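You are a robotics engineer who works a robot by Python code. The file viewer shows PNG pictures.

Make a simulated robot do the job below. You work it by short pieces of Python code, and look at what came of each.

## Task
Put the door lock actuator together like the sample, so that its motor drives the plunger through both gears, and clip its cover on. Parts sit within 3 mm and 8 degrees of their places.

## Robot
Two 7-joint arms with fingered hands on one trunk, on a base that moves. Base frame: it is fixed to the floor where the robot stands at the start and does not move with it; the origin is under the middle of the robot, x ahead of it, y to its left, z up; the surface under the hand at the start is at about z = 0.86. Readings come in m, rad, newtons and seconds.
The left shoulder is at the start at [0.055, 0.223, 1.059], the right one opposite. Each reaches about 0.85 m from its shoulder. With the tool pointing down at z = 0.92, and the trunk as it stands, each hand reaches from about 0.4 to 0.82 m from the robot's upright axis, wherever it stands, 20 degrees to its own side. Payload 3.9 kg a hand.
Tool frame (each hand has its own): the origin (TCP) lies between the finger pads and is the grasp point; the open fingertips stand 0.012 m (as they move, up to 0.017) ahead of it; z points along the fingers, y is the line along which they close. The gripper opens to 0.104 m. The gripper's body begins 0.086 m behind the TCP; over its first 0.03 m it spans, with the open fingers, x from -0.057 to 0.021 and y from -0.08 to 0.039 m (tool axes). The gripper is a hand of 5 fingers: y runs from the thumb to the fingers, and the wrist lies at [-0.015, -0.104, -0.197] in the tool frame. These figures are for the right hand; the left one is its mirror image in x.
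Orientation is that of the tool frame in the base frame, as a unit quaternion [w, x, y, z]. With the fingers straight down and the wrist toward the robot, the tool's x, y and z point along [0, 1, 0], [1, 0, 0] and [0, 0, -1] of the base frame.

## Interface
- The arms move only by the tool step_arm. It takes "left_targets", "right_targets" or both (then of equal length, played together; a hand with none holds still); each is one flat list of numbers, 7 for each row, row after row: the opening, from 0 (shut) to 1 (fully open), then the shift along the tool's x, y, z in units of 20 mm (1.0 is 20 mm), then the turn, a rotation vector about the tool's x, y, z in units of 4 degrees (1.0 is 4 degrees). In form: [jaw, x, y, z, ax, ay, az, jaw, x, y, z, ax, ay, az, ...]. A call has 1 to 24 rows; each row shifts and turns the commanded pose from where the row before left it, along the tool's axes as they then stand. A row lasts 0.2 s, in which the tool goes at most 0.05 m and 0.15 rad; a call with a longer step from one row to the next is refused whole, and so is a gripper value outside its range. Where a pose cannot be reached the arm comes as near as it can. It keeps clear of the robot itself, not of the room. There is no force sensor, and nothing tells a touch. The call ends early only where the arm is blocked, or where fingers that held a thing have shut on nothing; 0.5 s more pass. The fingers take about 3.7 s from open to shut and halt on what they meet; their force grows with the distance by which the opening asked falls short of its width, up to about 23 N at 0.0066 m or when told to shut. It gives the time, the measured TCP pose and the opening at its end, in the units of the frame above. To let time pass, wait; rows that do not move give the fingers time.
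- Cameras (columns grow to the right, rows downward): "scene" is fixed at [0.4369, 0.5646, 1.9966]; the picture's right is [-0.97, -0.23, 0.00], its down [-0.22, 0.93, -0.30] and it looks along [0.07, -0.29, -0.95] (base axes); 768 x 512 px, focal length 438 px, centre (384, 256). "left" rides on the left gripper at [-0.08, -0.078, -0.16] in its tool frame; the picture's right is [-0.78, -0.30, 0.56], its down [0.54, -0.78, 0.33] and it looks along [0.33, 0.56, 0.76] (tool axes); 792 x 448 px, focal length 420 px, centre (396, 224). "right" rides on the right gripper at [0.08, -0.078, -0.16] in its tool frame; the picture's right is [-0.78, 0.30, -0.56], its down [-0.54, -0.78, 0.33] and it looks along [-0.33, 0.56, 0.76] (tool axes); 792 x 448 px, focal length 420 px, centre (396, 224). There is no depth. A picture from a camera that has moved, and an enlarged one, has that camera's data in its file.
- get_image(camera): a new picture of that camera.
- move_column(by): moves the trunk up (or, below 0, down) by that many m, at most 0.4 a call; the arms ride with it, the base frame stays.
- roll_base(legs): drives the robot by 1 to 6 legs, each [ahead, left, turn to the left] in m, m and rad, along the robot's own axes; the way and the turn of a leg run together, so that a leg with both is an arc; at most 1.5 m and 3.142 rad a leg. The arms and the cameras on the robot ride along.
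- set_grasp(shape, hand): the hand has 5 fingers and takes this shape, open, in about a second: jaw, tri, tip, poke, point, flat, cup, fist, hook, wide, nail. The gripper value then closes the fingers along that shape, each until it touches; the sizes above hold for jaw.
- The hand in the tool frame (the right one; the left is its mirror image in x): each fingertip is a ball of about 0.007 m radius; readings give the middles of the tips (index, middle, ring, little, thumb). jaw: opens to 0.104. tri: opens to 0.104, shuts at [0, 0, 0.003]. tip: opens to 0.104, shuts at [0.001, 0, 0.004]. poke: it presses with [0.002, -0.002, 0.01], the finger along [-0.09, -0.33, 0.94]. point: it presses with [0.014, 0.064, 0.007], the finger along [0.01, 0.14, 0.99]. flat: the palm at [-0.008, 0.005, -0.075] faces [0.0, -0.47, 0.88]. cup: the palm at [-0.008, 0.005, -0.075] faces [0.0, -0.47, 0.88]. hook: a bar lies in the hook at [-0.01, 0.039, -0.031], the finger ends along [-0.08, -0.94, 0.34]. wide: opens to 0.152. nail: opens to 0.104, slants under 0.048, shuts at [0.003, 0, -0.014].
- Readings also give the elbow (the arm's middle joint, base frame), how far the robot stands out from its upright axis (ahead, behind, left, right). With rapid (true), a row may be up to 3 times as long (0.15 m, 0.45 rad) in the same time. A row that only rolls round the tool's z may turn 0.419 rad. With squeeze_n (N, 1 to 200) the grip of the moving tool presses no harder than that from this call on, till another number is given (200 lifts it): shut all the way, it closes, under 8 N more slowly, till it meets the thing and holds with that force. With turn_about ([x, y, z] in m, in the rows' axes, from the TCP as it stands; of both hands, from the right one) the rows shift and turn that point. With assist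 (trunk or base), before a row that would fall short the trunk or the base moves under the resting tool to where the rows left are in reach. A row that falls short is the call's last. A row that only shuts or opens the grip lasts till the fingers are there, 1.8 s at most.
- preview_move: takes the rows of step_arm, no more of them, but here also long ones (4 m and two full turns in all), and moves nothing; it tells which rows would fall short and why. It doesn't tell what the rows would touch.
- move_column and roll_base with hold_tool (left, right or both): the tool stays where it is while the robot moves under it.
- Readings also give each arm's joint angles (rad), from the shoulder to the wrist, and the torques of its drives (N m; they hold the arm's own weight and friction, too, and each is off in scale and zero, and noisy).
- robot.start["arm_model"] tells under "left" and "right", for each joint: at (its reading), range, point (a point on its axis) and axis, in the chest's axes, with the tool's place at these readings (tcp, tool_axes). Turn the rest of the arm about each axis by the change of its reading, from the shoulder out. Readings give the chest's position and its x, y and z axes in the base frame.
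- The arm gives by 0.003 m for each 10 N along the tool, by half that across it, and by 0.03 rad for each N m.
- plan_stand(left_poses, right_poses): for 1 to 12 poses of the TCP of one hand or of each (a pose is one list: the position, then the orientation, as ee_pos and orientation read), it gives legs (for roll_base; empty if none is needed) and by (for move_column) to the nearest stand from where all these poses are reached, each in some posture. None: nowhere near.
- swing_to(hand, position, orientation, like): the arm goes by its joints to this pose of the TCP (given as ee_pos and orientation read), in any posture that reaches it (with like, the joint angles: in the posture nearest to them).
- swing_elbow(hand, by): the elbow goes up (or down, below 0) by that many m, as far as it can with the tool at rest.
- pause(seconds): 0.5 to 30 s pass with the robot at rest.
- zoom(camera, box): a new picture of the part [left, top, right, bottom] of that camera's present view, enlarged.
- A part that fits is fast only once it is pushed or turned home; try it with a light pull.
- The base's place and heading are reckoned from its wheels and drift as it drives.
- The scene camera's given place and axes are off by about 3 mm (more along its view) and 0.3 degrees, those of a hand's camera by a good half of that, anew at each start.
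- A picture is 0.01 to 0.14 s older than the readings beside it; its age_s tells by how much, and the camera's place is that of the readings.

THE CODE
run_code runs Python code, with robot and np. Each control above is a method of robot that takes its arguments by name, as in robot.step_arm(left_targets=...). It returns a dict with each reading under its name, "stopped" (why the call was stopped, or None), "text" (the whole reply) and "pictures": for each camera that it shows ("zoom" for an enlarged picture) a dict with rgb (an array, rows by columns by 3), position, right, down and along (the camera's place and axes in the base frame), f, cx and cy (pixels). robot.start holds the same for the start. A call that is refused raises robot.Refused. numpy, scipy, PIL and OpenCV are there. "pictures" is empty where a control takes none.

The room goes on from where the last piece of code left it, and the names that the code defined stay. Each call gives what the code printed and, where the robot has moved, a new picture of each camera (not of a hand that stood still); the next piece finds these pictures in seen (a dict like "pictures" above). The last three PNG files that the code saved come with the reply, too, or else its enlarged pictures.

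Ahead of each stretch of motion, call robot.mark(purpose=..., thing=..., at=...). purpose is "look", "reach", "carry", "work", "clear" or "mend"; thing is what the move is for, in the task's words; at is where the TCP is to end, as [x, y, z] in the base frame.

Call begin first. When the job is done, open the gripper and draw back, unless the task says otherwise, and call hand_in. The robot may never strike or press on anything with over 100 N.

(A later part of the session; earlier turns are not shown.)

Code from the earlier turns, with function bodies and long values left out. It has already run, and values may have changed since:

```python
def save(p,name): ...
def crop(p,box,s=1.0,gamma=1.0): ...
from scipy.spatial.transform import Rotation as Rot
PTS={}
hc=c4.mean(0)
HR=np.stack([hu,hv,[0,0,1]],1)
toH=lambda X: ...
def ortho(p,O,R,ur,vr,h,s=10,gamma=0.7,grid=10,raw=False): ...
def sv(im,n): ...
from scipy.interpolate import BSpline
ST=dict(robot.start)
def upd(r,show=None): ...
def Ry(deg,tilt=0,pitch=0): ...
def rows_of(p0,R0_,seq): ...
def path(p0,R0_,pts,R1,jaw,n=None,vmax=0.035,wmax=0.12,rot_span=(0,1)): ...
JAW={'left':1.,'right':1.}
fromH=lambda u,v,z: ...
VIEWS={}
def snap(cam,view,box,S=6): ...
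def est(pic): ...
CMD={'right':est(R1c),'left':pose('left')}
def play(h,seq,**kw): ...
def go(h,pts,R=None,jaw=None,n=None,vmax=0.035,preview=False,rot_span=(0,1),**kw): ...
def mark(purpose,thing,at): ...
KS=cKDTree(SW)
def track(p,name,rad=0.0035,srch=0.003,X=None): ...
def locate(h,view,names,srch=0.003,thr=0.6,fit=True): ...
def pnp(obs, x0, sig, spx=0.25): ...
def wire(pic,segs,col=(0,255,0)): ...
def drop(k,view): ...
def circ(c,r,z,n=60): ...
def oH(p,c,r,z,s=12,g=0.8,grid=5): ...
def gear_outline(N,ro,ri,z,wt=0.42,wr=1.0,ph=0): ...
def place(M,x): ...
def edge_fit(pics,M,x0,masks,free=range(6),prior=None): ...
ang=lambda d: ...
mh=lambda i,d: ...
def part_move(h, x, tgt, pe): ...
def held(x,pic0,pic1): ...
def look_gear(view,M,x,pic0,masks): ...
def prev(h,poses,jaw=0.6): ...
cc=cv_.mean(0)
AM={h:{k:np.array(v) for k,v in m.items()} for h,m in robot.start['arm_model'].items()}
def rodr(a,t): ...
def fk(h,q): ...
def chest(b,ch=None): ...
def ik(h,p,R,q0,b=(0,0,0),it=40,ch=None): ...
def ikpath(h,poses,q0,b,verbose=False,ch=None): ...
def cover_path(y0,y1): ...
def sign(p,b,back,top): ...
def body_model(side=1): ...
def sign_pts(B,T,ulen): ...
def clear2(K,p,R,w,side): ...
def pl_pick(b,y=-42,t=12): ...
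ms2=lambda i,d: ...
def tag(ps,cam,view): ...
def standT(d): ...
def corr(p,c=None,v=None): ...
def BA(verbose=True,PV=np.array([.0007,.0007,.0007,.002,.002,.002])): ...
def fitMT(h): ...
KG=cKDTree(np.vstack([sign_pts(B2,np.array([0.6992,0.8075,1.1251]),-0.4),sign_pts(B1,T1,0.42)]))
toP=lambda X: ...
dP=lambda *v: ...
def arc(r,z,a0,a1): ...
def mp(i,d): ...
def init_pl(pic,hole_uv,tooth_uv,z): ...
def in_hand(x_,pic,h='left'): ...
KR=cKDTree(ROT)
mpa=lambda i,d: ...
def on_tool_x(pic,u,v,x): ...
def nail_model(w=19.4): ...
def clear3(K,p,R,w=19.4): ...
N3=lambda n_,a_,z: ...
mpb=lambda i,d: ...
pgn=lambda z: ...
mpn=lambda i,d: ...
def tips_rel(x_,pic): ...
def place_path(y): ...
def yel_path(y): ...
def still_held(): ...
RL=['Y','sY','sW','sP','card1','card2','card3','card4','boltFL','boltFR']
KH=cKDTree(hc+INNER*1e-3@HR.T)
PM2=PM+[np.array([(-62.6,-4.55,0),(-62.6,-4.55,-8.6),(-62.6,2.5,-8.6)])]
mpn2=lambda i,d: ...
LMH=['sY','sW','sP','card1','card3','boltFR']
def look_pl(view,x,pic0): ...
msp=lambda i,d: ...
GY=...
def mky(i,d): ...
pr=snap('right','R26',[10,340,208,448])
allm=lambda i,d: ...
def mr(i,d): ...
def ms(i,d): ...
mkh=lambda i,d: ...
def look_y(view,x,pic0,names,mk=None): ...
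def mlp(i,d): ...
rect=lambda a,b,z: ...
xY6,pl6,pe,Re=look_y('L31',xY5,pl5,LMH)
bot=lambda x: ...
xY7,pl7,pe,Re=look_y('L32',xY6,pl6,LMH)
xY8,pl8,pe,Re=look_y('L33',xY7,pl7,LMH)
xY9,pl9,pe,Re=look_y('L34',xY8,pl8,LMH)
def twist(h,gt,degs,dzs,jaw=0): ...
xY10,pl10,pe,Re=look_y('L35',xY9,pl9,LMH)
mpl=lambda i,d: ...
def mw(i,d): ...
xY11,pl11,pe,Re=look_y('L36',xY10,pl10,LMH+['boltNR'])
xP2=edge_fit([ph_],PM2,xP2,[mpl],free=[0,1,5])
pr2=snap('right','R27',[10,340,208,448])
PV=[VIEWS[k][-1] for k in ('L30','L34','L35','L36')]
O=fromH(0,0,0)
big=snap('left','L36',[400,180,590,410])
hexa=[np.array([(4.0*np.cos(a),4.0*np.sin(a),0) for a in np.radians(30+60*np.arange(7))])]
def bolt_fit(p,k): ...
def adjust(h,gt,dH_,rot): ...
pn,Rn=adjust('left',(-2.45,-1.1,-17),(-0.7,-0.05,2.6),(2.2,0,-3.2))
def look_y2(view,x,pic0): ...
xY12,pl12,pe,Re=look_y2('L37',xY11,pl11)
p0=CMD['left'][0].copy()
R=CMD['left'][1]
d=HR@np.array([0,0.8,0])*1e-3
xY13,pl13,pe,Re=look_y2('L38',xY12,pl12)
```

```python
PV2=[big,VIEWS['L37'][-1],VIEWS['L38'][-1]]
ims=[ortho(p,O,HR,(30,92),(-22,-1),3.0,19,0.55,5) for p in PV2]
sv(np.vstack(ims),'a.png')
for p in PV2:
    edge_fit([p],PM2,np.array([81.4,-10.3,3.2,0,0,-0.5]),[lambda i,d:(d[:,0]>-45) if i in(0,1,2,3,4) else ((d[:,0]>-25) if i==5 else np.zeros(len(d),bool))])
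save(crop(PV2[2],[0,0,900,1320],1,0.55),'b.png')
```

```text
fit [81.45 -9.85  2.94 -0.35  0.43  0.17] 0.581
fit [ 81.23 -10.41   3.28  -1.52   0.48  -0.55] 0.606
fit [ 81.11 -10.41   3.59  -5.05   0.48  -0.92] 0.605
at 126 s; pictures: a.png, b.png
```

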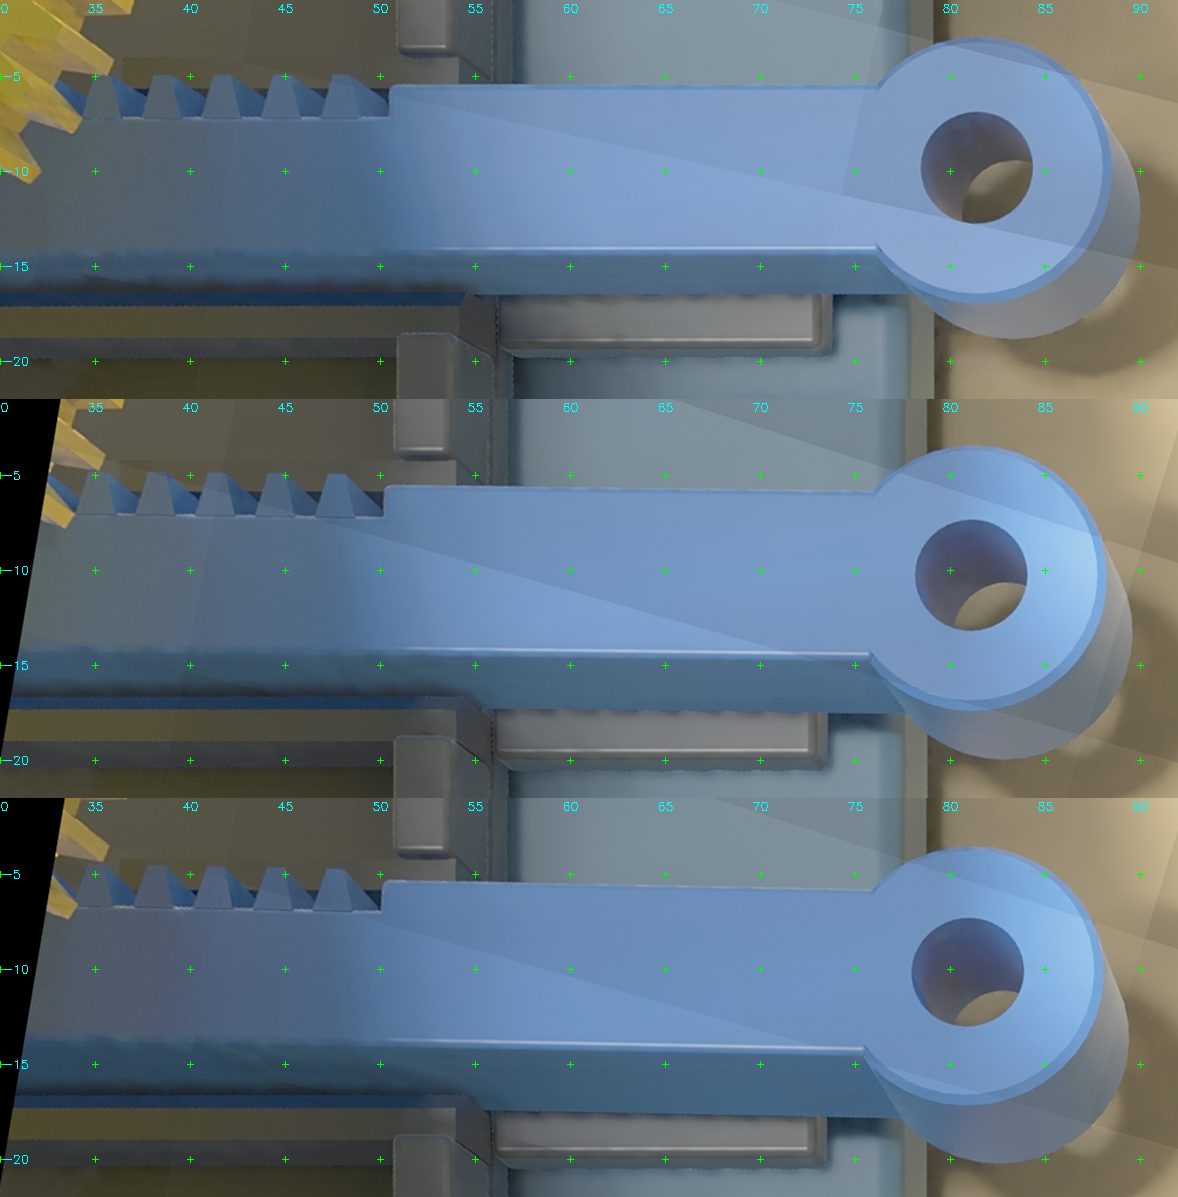

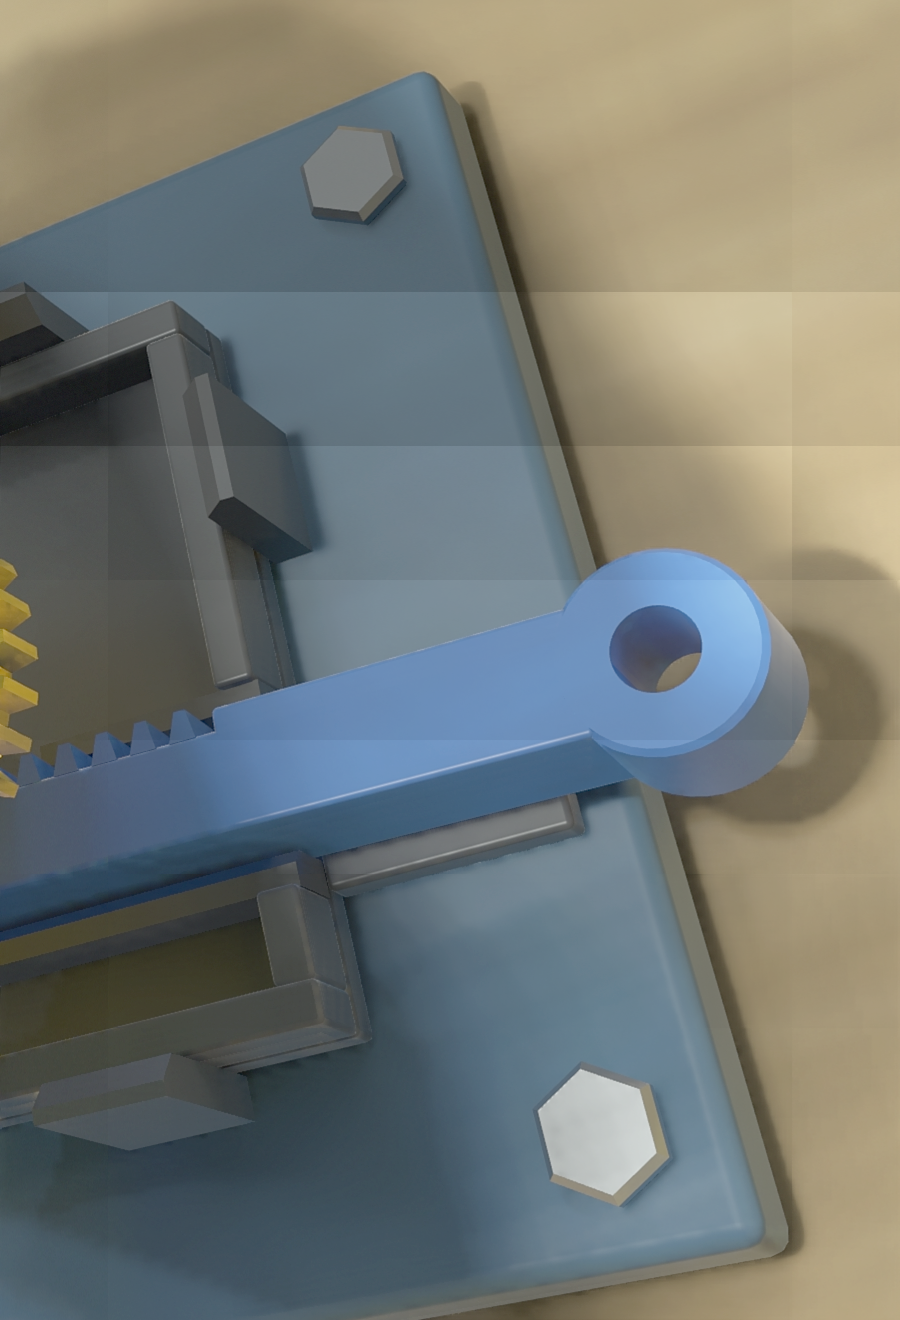

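```python
p0=CMD['left'][0].copy();R=CMD['left'][1]
mark('mend','yellow gear',p0-[0,0,0.004])
mv=lambda L:play('left',[(p0+HR@np.array(d)*1e-3,R,0) for d in L])
mv([(0,-0.8,0),(0,-1.6,0),(0,-1.7,0),(0,-1.7,1),(0,-1.7,3),(0,-1.7,5)])
def pl6d(p): return edge_fit([p],PM2,np.array([81.3,-10.3,3.2,0,0,-0.3]),[lambda i,d:(d[:,0]>-45) if i in(0,1,2,3,4) else ((d[:,0]>-25) if i==5 else np.zeros(len(d),bool))])
xY14,pl14,pe,Re=look_y2('L39',xY13,pl13);xp=pl6d(VIEWS['L39'][-1]);print('rack at pin',place([np.array([[-58,0,0]])],xp)[0])
```

```text
t 127.5 left [ 0.504  -0.1638  0.8887] yaw 19.31 z-axis [ 0.0543  0.0179 -0.9984] w 0.0078 
 tips [[-0.0031, 0.0104, -0.014], [0.0082, -0.0033, -0.0573], [0.0247, -0.0049, -0.0641], [0.0372, -0.0063, -0.0691], [-0.0027, -0.0126, -0.0148]] 
 q [1.99, 0.005, -1.73, 1.745, 1.211, -1.768, 2.142] tau [15.13, 1.06, 6.89, -1.84, -0.54, -0.44, -0.18]
 reading-aim mm [ 1.7  0.3 -1.2] deg [ 0.36 -0.04 -0.29]
[('sW', 0.98, (0.83, -0.17)), ('boltFR', 0.96, (0.83, -0.08))]
H [ 0.499  -0.1457  0.8766] 7.141717274286876
mount [-0.079  -0.0771 -0.16  ]
est [ 0.5024 -0.1661  0.8891] H [20.6907  0.7941 12.5172] est-aim [ 0.1 -2.  -0.8] est-reading [-1.6 -2.3  0.4] rot [ 0.44  0.01 -0.08]
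tips H [array([21.7, 10.8, 27.1]), array([ 26.2, -11.7,  26.6])]
fit [23.66 -1.08 29.18  1.87  1.16 25.82] 0.531
gear in tool [ -2.4916  -1.5102 -16.7748] bottom [23.02 -0.43  5.39]
fit [66.51 37.72 -6.79  0.    0.    0.  ] 0.625
fit [ 66.52 -36.52  -6.94   0.     0.     0.  ] 1.079
bolt offsets [array([-0.39,  0.57]), array([-0.43,  0.33])]
fit [ 81.36 -11.58   4.17  -1.75   0.31  -0.98] 0.616
fit [ 81.28 -11.45   3.73  -0.17   0.6   -0.9 ] 0.602
rack at pin [[ 23.2947 -10.5381   4.3385]]
at 127 s; pictures: scene, a.png
```

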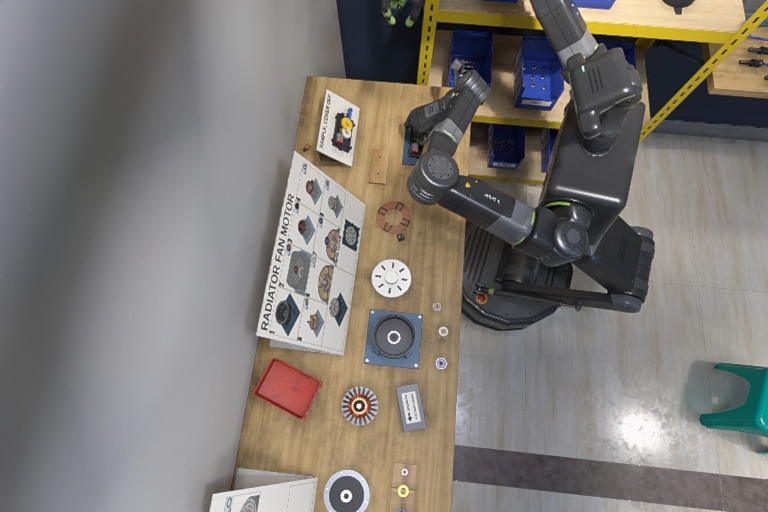

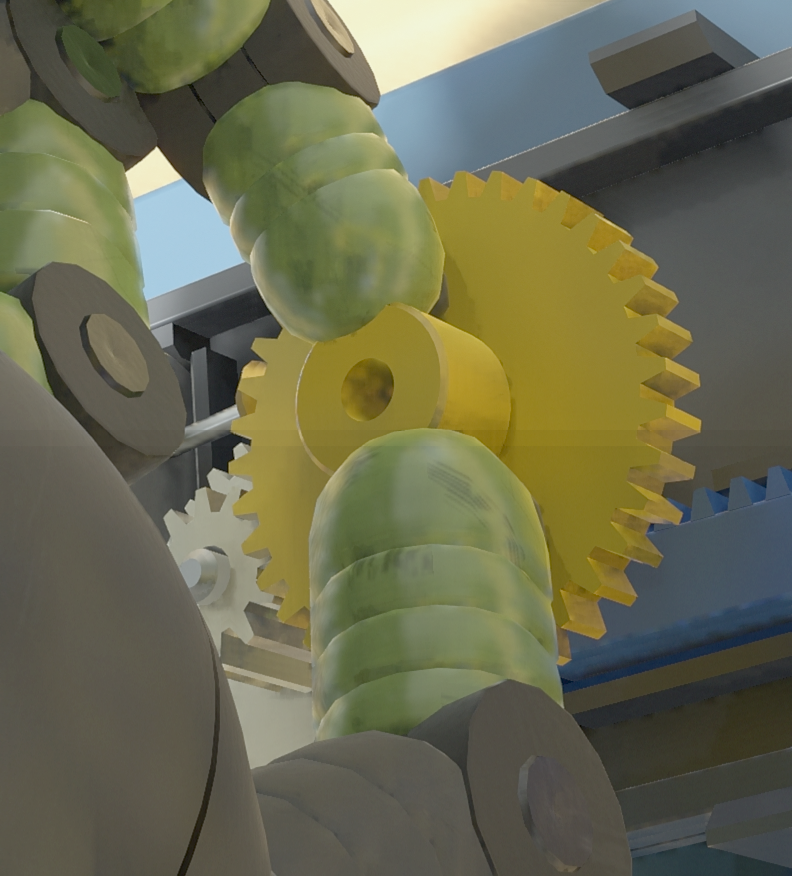

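```python
p0=CMD['left'][0].copy();R=CMD['left'][1]
mark('work','yellow gear',p0-[0,0,0.0085])
mv([(-0.1,0.7,0),(-0.1,1.15,0),(-0.1,1.15,-1.5),(-0.1,1.15,-3),(-0.1,1.15,-4.2),(-0.1,1.15,-5.2)])
xY15,pl15,pe,Re=look_y2('L40',xY14,pl14);xp=pl6d(VIEWS['L40'][-1]);print('rack at pin',place([np.array([[-58,0,0]])],xp)[0])
```

```text
t 129.1 left [ 0.5032 -0.1626  0.8835] yaw 19.31 z-axis [ 0.0543  0.0179 -0.9984] w 0.0077 
 tips [[-0.0031, 0.0104, -0.014], [0.0082, -0.0033, -0.0573], [0.0247, -0.0049, -0.0641], [0.0372, -0.0063, -0.0691], [-0.0027, -0.0126, -0.0148]] 
 q [1.979, 0.005, -1.738, 1.747, 1.201, -1.763, 2.147] tau [14.34, 0.72, 6.32, -2.12, -0.63, -0.39, -0.15]
 reading-aim mm [-0.2  1.2 -1.2] deg [ 0.36 -0.04 -0.29]
[('sW', 0.98, (-0.92, -0.42)), ('boltFR', 0.96, (-0.58, -0.17))]
H [ 0.499  -0.1457  0.8766] 7.141360504518289
mount [-0.079 -0.077 -0.16 ]
est [ 0.503  -0.1653  0.8831] H [19.9804  1.5117  6.4711] est-aim [-0.4 -1.5 -1.6] est-reading [-0.2 -2.7 -0.4] rot [ 0.42 -0.15 -0.12]
tips H [array([21. , 11.5, 21.1]), array([ 25.5, -11.1,  20.5])]
fit [22.84 -0.42 22.89  1.18 -1.41 25.67] 0.521
gear in tool [ -2.396   -1.5168 -16.5415] bottom [23.3   0.18 -0.89]
fit [66.47 37.75 -6.79  0.    0.    0.  ] 0.607
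fit [ 66.45 -36.31  -6.94   0.     0.     0.  ] 1.003
bolt offsets [array([-0.43,  0.6 ]), array([-0.5 ,  0.54])]
fit [ 81.26 -11.51   4.17  -1.75   0.31  -1.  ] 0.598
fit [ 81.06 -11.17   3.18  -0.01   0.59  -0.93] 0.587
rack at pin [[ 23.0702 -10.2348   3.7778]]
at 129 s; pictures: scene, left, a.png
```

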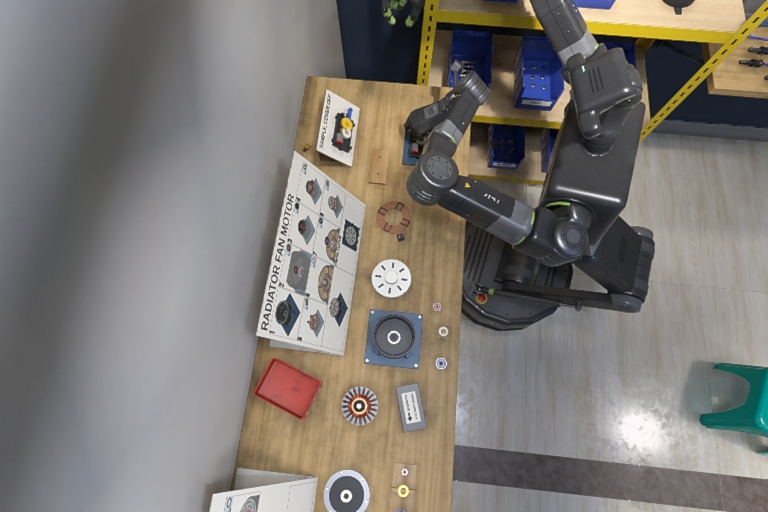

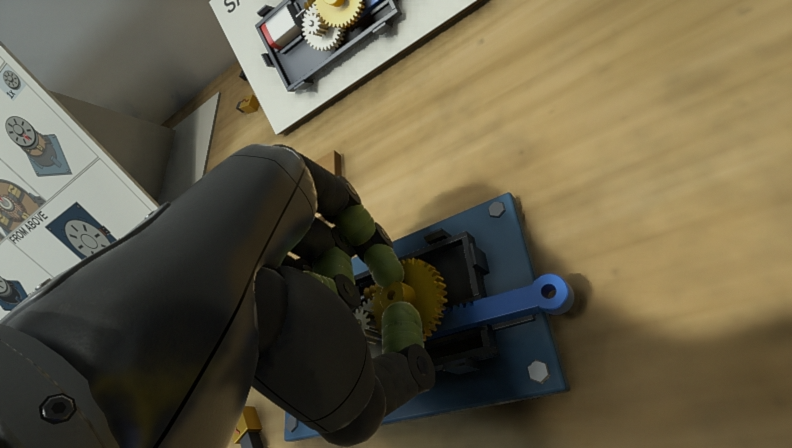

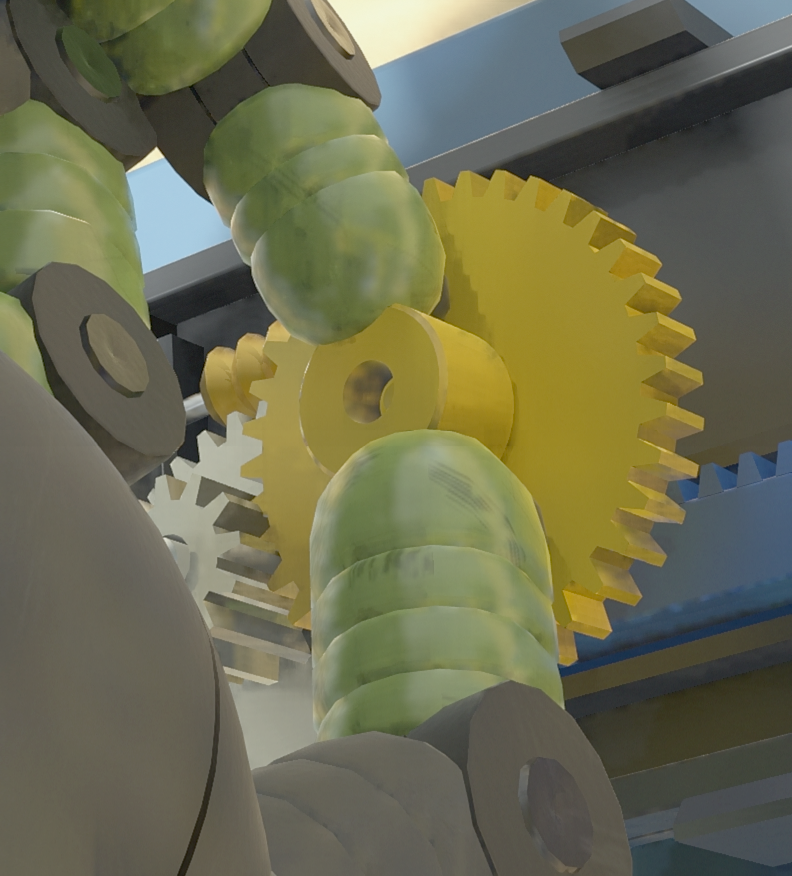

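```python
pn,Rn=adjust('left',(-2.45,-1.4,-16.6),(0.35,0.1,-4.2),(-0.8,0,-2.0))
go('left',[pn],Rn,n=3)
xY16,pl16,pe,Re=look_y2('L41',xY15,pl15);xp=pl6d(VIEWS['L41'][-1]);print('rack at pin',place([np.array([[-58,0,0]])],xp)[0])
```

```text
t 129.8 left [ 0.5043 -0.1632  0.8816] yaw 17.82 z-axis [ 0.0446  0.017  -0.9989] w 0.0079 
 tips [[-0.0031, 0.0104, -0.014], [0.0082, -0.0033, -0.0573], [0.0247, -0.0049, -0.0641], [0.0372, -0.0063, -0.0691], [-0.0027, -0.0126, -0.0148]] 
 q [1.974, 0.016, -1.738, 1.751, 1.194, -1.742, 2.119] tau [12.78, 0.58, 5.91, -1.38, -0.29, -0.17, -0.26]
 reading-aim mm [0.9 1.  1.1] deg [ 0.48 -0.26  0.22]
[('sW', 0.98, (-0.25, -1.08)), ('boltFR', 0.96, (0.0, -0.67))]
H [ 0.499  -0.1456  0.8766] 7.142544326187476
mount [-0.079 -0.077 -0.16 ]
est [ 0.5031 -0.1658  0.881 ] H [20.4879  1.533   4.4333] est-aim [-0.3 -1.5  0.6] est-reading [-1.2 -2.6 -0.6] rot [ 0.39 -0.3   0.22]
tips H [array([21.7, 11.7, 18.9]), array([ 25.6, -11. ,  18.6])]
fit [23.35 -0.22 21.36  0.51  0.01 24.41] 0.506
gear in tool [ -2.4748  -1.4461 -17.0149] bottom [23.3  -0.02 -2.44]
fit [66.43 37.72 -6.79  0.    0.    0.  ] 0.615
fit [ 66.39 -36.38  -6.94   0.     0.     0.  ] 1.023
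bolt offsets [array([-0.47,  0.57]), array([-0.56,  0.47])]
fit [ 81.19 -11.58   4.17  -1.75   0.31  -1.01] 0.598
fit [ 81.02 -11.28   3.33   0.02   0.56  -0.91] 0.585
rack at pin [[ 23.0322 -10.3579   3.8885]]
at 130 s; pictures: scene, a.png
```

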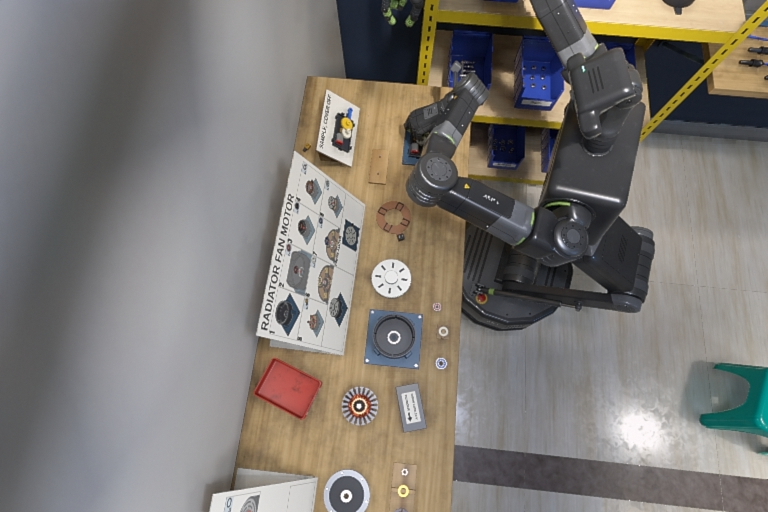

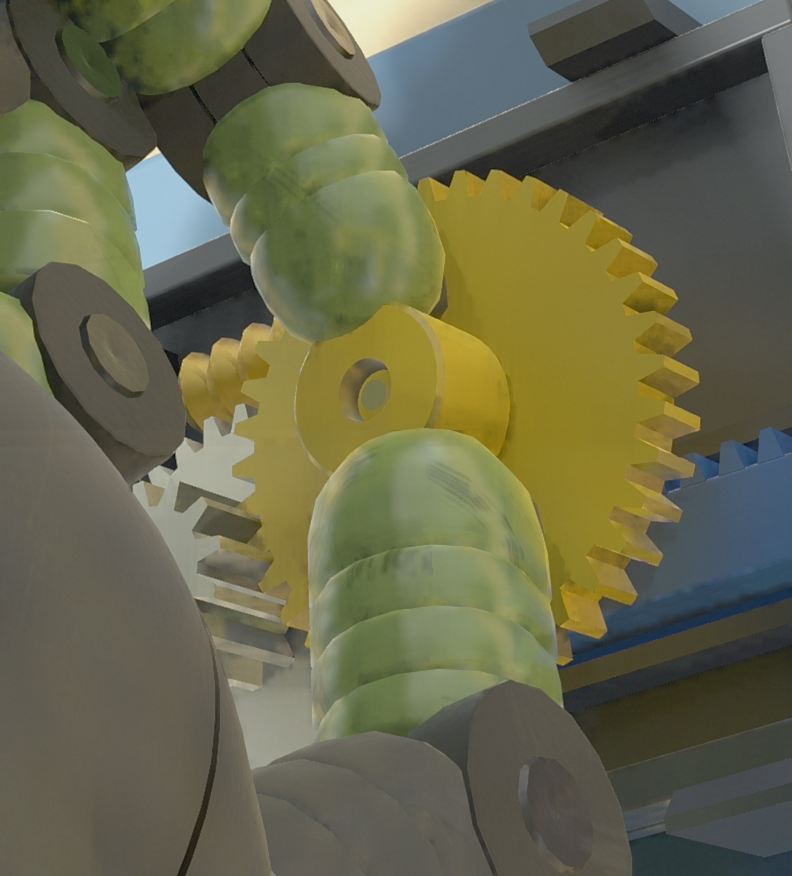

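```python
mark('clear','yellow gear',CMD['left'][0]+[0,0,0.08])
p0=CMD['left'][0].copy();R=CMD['left'][1]
play('left',[(p0+[0,0,0.0025],R,0.2)])
print(cc)
print(AM['left']['range'])
pc=snap('scene','S31',[370,370,450,446]);save(crop(pc,[0,0,480,456],2,0.7),'a.png')
p=snap('left','L42',[330,230,462,376]);save(crop(p,[0,0,792,876],1,0.6),'b.png')
```

```text
t 130.5 left [ 0.5034 -0.164   0.882 ] yaw 17.49 z-axis [ 0.0414  0.0192 -0.999 ] w 0.0118 
 tips [[-0.0031, 0.0123, -0.0124], [0.0082, -0.0033, -0.0573], [0.0247, -0.0049, -0.0641], [0.0372, -0.0063, -0.0691], [-0.0027, -0.0148, -0.0156]] 
 q [1.976, 0.016, -1.735, 1.752, 1.197, -1.745, 2.117] tau [14.68, 0.55, 6.39, -2.12, -0.66, -0.49, -0.16]
 reading-aim mm [-0.   0.2 -1. ] deg [ 0.62 -0.07 -0.09]
[0.3679 0.5861 0.8854]
[[-1.1519  2.9671]
 [-0.4014  2.5656]
 [-2.5656  2.5656]
 [ 0.0349  2.5133]
 [-2.8623  2.8623]
 [-2.0071  2.0071]
 [-3.002   3.002 ]]
at 131 s; pictures: scene, left, a.png, b.png
```

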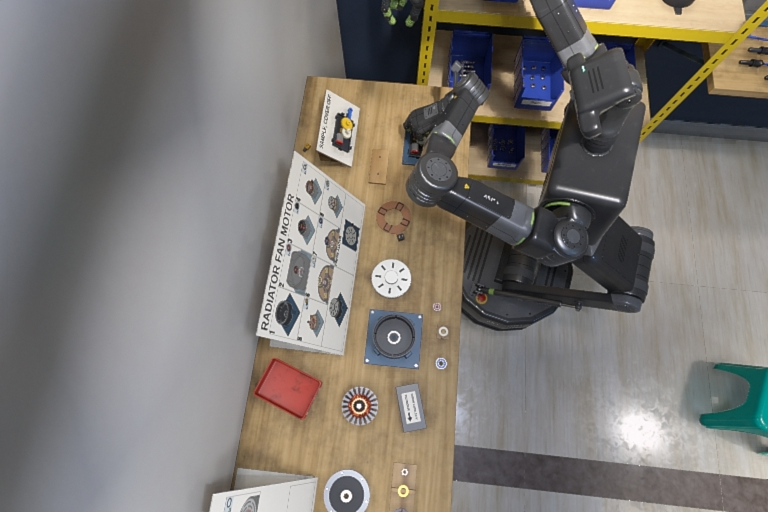

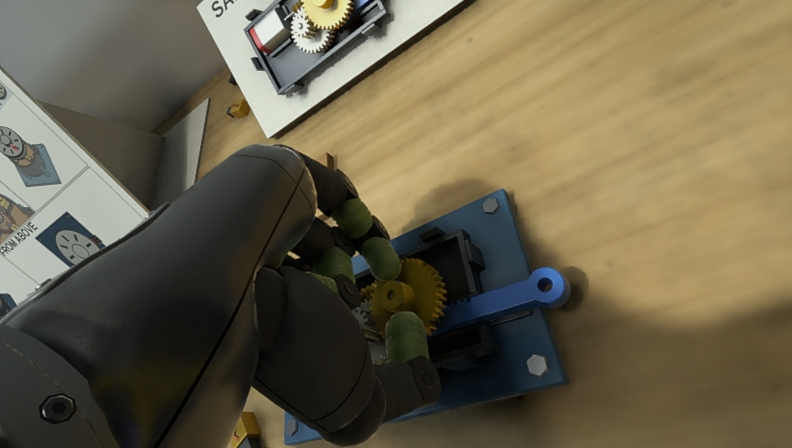

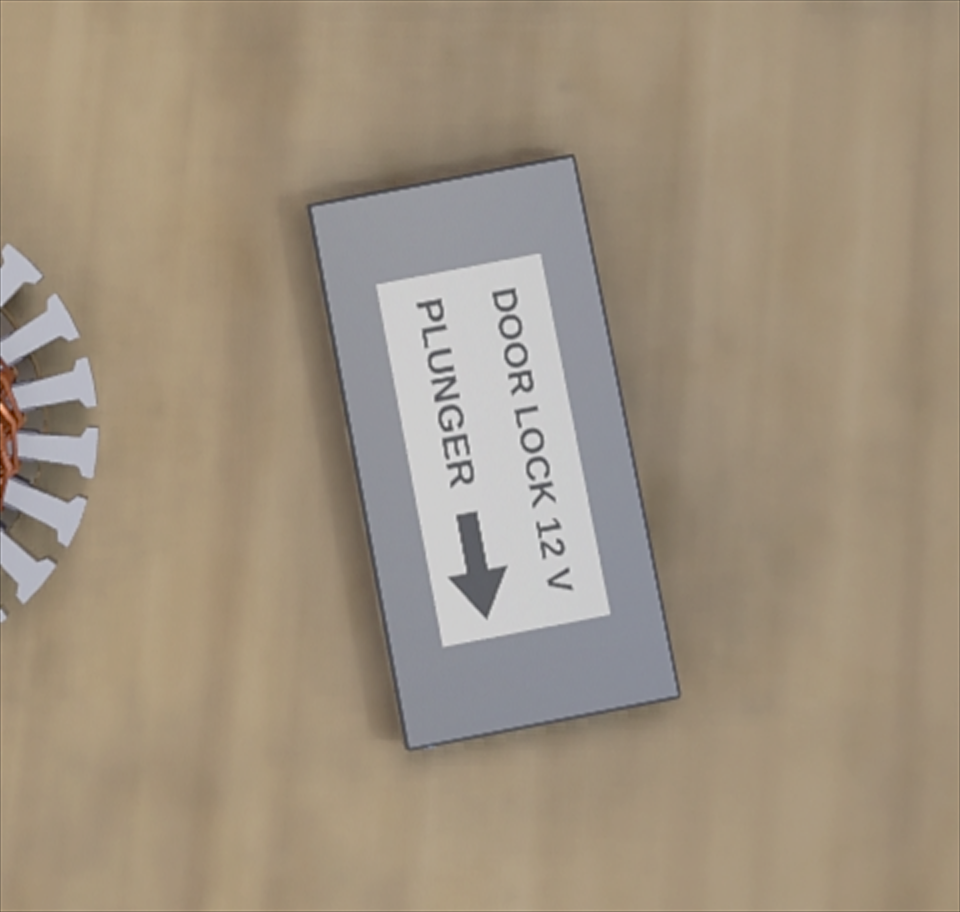

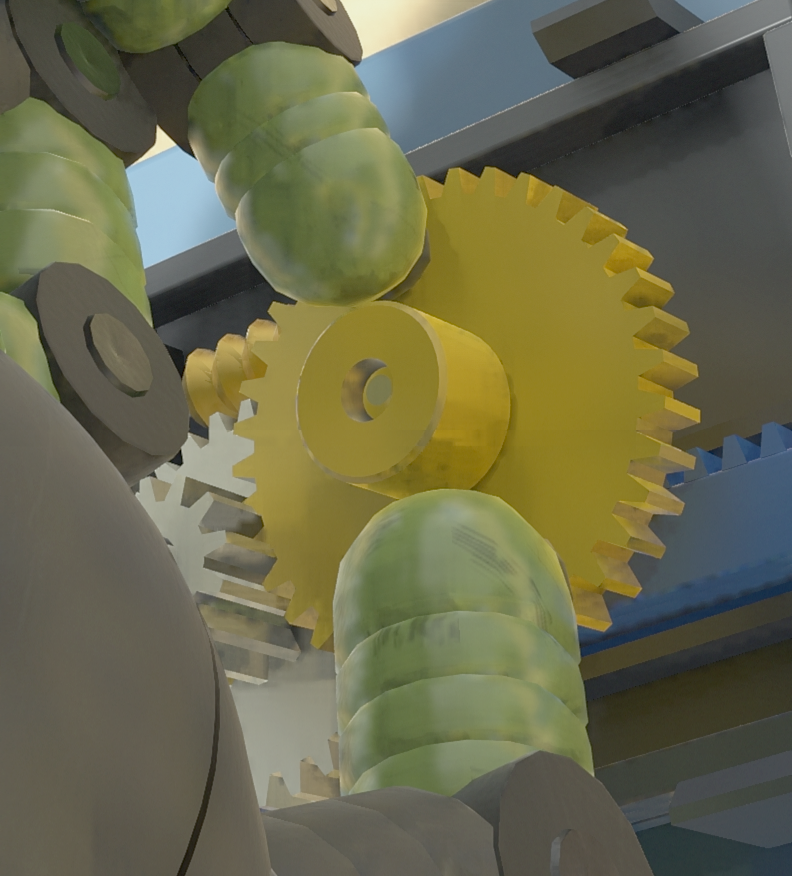

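```python
q0=np.array(ST['left_joint angles']);b=(0.0446,-0.0551,np.degrees(-0.105))
def route(y0,y1,zc=0.99):
    P=[(np.r_[0.503,-0.164,0.96],Ry(15))]
    for s in (.2,.4,.6,.8,1): P.append((np.r_[hc[:2]*(1-s)+cc[:2]*s,zc],Ry(15+(y0-15)*s)))
    P+=[(np.r_[cc[:2],0.877],Ry(y0)),(np.r_[cc[:2],zc],Ry(y0))]
    for s in (.2,.4,.6,.8,1): P.append((np.r_[cc[:2]*(1-s)+hc[:2]*s,zc if s<1 else .94],Ry(y0+(y1-y0)*s)))
    return P+[(hc+[0,0,.017],Ry(y1))]
for y0,y1 in((23.5,-172.8),(-156.5,7.2)):
    print(y0,y1);print(ikpath('left',route(y0,y1),q0,b,True))
    print(prev('left',route(y0,y1),0.2)[:900] if y0>0 else prev('left',route(y0,y1),0.2)[:900])
```

```text
23.5 -172.8
[ 2.16  0.05 -1.69  1.71  1.4  -1.68  1.98] 0.0 6 0.32 [0.42 0.12 1.19]
[ 2.33  0.54 -1.73  2.18  1.5  -1.68  1.97] 0.0 6 0.33 [0.38 0.29 1.22]
[ 2.47  1.08 -1.81  2.44  1.47 -1.69  1.7 ] 0.0 4 0.08 [0.28 0.42 1.17]
[ 2.55  1.66 -1.76  2.43  1.39 -1.79  1.12] 0.0 4 0.08 [0.15 0.49 1.05]
[ 2.37  1.98 -1.5   2.17  1.34 -1.73  0.55] 0.0 6 0.28 [0.07 0.48 0.99]
[ 2.23  2.03 -1.37  1.72  1.34 -1.6   0.1 ] 0.0 6 0.4 [0.04 0.47 1.  ]
[ 1.99  2.19 -1.6   1.8   1.38 -1.14  0.13] 0.0 2 0.38 [-0.01  0.45  1.01]
[ 1.9   2.07 -1.22  1.72  1.47 -1.44  0.13] 0.0 2 0.49 [0.02 0.47 1.04]
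[ 1.95  2.02 -1.26  1.94  1.81 -1.45 -0.2 ] 0.0 2 0.55 [0.03 0.47 1.04]
[ 1.98  1.75 -1.33  2.05  2.07 -1.44 -0.46] 0.0 4 0.46 [0.12 0.49 1.05]
[ 1.95  1.27 -1.39  1.98  2.24 -1.42 -0.75] 0.0 4 0.53 [0.27 0.45 1.09]
[ 1.9   0.67 -1.4   1.64  2.33 -1.58 -1.14] 0.0 6 0.43 [0.41 0.32 1.11]
[ 1.91  0.01 -1.62  0.98  2.37 -1.84 -1.84] 0.0 6 0.17 [0.44 0.11 1.12]
[ 1.88  0.01 -1.73  1.01  2.39 -1.74 -1.9 ] 0.0 6 0.27 [0.45 0.11 1.1 ]
(np.float64(0.08), array([ 1.8768,  0.0142, -1.7343,  1.0104,  2.3906, -1.7399, -1.897 ]))
every row is in reach
-156.5 7.2
[ 2.16  0.05 -1.69  1.71  1.4  -1.68  1.98] 0.0 6 0.32 [0.42 0.12 1.19]
[ 2.21  0.78 -1.6   2.26  1.41 -1.4   1.29] 0.0 4 0.26 [0.36 0.35 1.17]
[ 2.14  1.4  -1.52  2.24  1.88 -1.23  0.06] 0.0 4 0.28 [0.23 0.47 1.09]
[ 2.11  1.6  -1.52  1.86  2.27 -1.67 -0.99] 0.0 6 0.34 [0.17 0.48 1.06]
[ 2.21  1.53 -1.63  1.35  2.18 -2.01 -1.84] 0.0932 6 0.0 [0.19 0.48 1.07]
[ 2.71  1.3  -2.39  0.77  1.61 -2.01 -3.  ] 0.1695 6 0.0 [0.22 0.46 1.13]
[ 2.52  1.47 -2.42  0.99  1.68 -2.01 -3.  ] 0.0736 6 0.0 [0.2  0.48 1.08]
[ 2.82  1.26 -2.57  0.78  1.75 -2.01 -3.  ] 0.1569 3 0.0 [0.22 0.46 1.15]
[ 2.76  1.51 -2.22  1.35  2.2  -2.01 -1.88] 0.0863 6 0.0 [0.19 0.48 1.08]
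[ 2.63  1.58 -2.04  1.84  2.28 -1.69 -1.03] 0.0 6 0.31 [0.17 0.48 1.06]
[ 2.59  1.38 -2.02  2.21  1.98 -1.15 -0.08] 0.0 4 0.3 [0.22 0.47 1.11]
[ 2.58  0.75 -2.03  2.25  1.54 -1.03  1.19] 0.0 4 0.26 [0.32 0.35 1.24]
[ 2.44  0.05 -2.01  1.84  1.56 -1.26  1.96] 0.0 2 0.45 [0.38 0.13 1.27]
[ 2.37  0.01 -2.08  1.87  1.46 -1.22  2.06] 0.0 2 0.41 [0.39 0.12 1.25]
(np.float64(-0.68), array([ 2.3679,  0.0078, -2.077 ,  1.8691,  1.4641, -1.2176,  2.0638]))
left hand would fall short: row 5, 6, 7, 8, 9, 13, 14 (row 5: joint 6 at its end (1 is at the shoulder); short by 0.069 m and 0.279 rad; another posture of the arm reaches the last pose; with assist the robot looks for a place from which the rows are in reach)
at 131 s; pictures: scene
```

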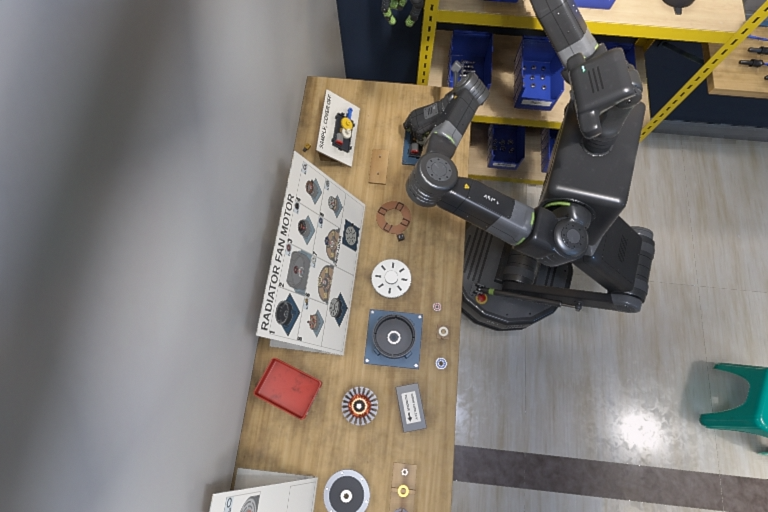

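```python
p0=CMD['left'][0].copy()
off=np.array([0.001,0.0025,0])
ph=np.r_[cc[:2],0.95]+off
seq=path(p0,CMD['left'][1],[p0+[0,0,0.05],np.array([0.505,-0.15,0.99]),np.array([0.50,0.15,1.0]),np.array([0.40,0.52,1.0]),ph],Ry(23.5),0.25,24,rot_span=(0.05,0.95))
P=np.array([s[0] for s in seq]);print(np.linalg.norm(np.diff(np.vstack([p0,P]),axis=0),axis=1).round(3))
# even out the speed: trapezoid profile
def path2(p0,R0_,pts,Rf,jaw,n,ramp=0.25):
    P=np.array([p0]+[np.array(p,float) for p in pts]);k=min(2,len(P)-1)
    kn=np.r_[[0]*k,np.linspace(0,1,len(P)-k+1),[1]*k];C=BSpline(kn,P,k)(np.linspace(0,1,800))
    L=np.r_[0,np.cumsum(np.linalg.norm(np.diff(C,axis=0),axis=1))]+np.arange(800)*1e-12
    t=(np.arange(n)+.5)/n;v=np.minimum(1,np.minimum(t,1-t)/ramp);S=np.cumsum(v)/v.sum()
    return [(np.array([np.interp(s*L[-1],L,C[:,a]) for a in range(3)]),Rf(s),jaw) for s in S]
R0_=CMD['left'][1];rv=Rot.from_matrix(R0_.T@Ry(23.5)).as_rotvec()
seq=path2(p0,R0_,[p0+[0,0,0.04],np.array([0.504,-0.16,0.975]),np.array([0.50,0.15,0.99]),np.array([0.40,0.52,0.99]),ph],lambda s:R0_@Rot.from_rotvec(rv*s).as_matrix(),0.25,24,0.22)
P=np.array([s[0] for s in seq]);print(np.linalg.norm(np.diff(np.vstack([p0,P]),axis=0),axis=1).round(3));print(P[:6])
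print([min(clear3(K,p-off,R_,26) for K in(KH,KG,KR,KS)) for p,R_,j in seq])
print(robot.preview_move(left_targets=rows_of(p0,R0_,seq))['text'][:300])
```

```text
[0.004 0.013 0.02  0.027 0.031 0.038 0.042 0.046 0.049 0.051 0.053 0.054
 0.054 0.053 0.051 0.049 0.046 0.042 0.038 0.033 0.027 0.02  0.013 0.004]
[0.004 0.013 0.021 0.03  0.037 0.045 0.045 0.045 0.045 0.045 0.045 0.045
 0.045 0.045 0.045 0.045 0.045 0.045 0.045 0.039 0.03  0.021 0.013 0.004]
[[ 0.5034 -0.1642  0.8872]
 [ 0.5034 -0.1641  0.9001]
 [ 0.5035 -0.1636  0.9215]
 [ 0.5037 -0.1616  0.9514]
 [ 0.5035 -0.1284  0.9689]
 [ 0.503  -0.0838  0.9764]]
[10.7, 17.3, 35.1, 63.3, 80.3, 97.8, 111.8, 135.2, 135.8, 133.7, 134.1, 135.7, 138.4, 142.2, 146.9, 152.3, 157.4, 133.4, 109.6, 89.7, 77.8, 71.2, 67.5, 66.5]
every row is in reach
left fingertips at the last pose, as now bent (base frame): [[0.387, 0.593, 0.966], [0.366, 0.596, 1.009], [0.356, 0.61, 1.017], [0.351, 0.621, 1.022], [0.357, 0.58, 0.967]]
at 131 s; pictures: scene
```

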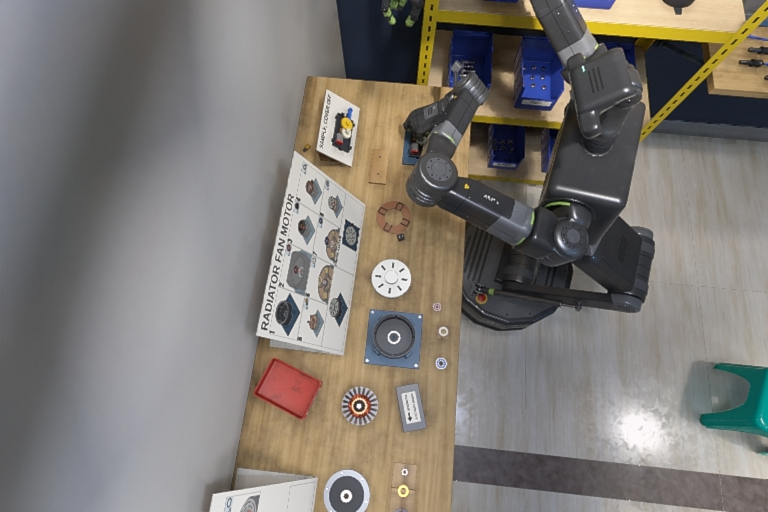

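```python
seq=[(p,R_,0.2 if i<4 else 1.0) for i,(p,R_,j) in enumerate(seq)]
mark('reach','cover',np.r_[cc[:2],0.877])
play('left',seq)
upd(robot.set_grasp(shape='tri',hand='left'),'left');JAW['left']=1.0
pe,Re=locate('left','L43',['c1','c2','c4','l1','l2','l3','l4','shaft','p4','p5','b3','b4','t1','t2','foot1'],srch=0.005)
per,Rer=locate('right','R28',[k for k in RL if k!='Y'])
pr3=snap('right','R28',[10,340,208,448]);save(pr3,'a.png')
ps3=snap('scene','S32',[320,90,448,175]);save(crop(ps3,[0,0,768,510],1.6,0.7),'b.png')
save(snap('right','R28',[140,155,290,270]),'c.png')
```

```text
t 136.7 left [0.3704 0.5892 0.9532] yaw 23.26 z-axis [-0.      0.0072 -1.    ] w 0.102 
 tips [[0.0003, 0.0583, 0.0015], [0.008, -0.0033, -0.048], [0.0249, -0.0074, -0.056], [0.036, -0.0083, -0.0618], [0.0004, -0.0598, 0.0019]] 
 q [2.382, 2.073, -1.525, 1.751, 1.265, -1.578, 0.077] tau [-1.62, -9.6, 6.13, 1.02, -0.04, 0.64, -0.13]
 reading-aim mm [1.5 0.6 3.2] deg [ 0.41  0.   -0.24]
t 137.6 left [0.3723 0.5902 0.9542] yaw 23.26 z-axis [-0.      0.0072 -1.    ] w 0.0968 
 tips [[-0.009, 0.0574, 0.0019], [0.0088, 0.0525, 0.004], [0.0249, -0.0074, -0.056], [0.036, -0.0083, -0.0618], [0.0004, -0.0598, 0.0019]] 
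 q [2.382, 2.07, -1.525, 1.747, 1.265, -1.58, 0.079] tau [-1.2, -10.4, 6.36, 0.9, -0.06, 0.72, -0.16]
[('c1', 0.8, (-2.25, -0.67)), ('c2', 0.74, (-2.08, -0.25)), ('c4', 0.91, (-2.33, -0.92)), ('l1', 0.96, (-2.25, -0.67)), ('l2', 0.98, (-2.08, -0.42)), ('l3', 0.97, (-2.08, -1.0)), ('l4', 0.96, (-2.33, -1.33)), ('shaft', 0.82, (-2.83, -0.5)), ('b3', 0.87, (-2.17, -0.0)), ('b4', 0.9, (-2.0, -0.17)), ('foot1', 0.79, (-1.58, 0.25))]
H [ 0.4991 -0.1458  0.8766] 7.192312389880243
mount [-0.0793 -0.0772 -0.1599]
est [0.37   0.587  0.9533] H [-743.1251  -36.3959   76.7465] est-aim [ 1.  -1.7  3.3] est-reading [-2.3 -3.2 -0.9] rot [ 0.29 -0.13 -0.1 ]
tips H [array([-750.5,   21.2,   75. ]), array([-726.8,  -93.9,   74.6])]
[('sY', 0.99, (-0.08, -1.25)), ('sW', 0.97, (-0.08, -1.0)), ('sP', 0.99, (0.08, -1.0)), ('card1', 0.98, (-0.17, -0.67)), ('card2', 0.99, (0.17, -0.67)), ('card3', 0.98, (0.08, -1.08)), ('card4', 0.96, (-0.08, -1.0)), ('boltFL', 0.94, (0.0, -1.08)), ('boltFR', 0.96, (0.08, -0.83))]
H [ 0.4991 -0.1457  0.8766] 7.188276156130968
mount [ 0.08   -0.0771 -0.1599]
est [ 0.5821 -0.2108  1.2296] H [ 74.9384  74.1984 353.0158] est-aim [-1.3 -2.6 -0.1] est-reading [-2.3 -2.4  0.2] rot [ 0.08 -0.07 -0.03]
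tips H [array([ 75.4,  92.9, 348.2]), array([ 74.3,  54.3, 349.9])]
at 155 s; pictures: scene, left, a.png, b.png, c.png
```

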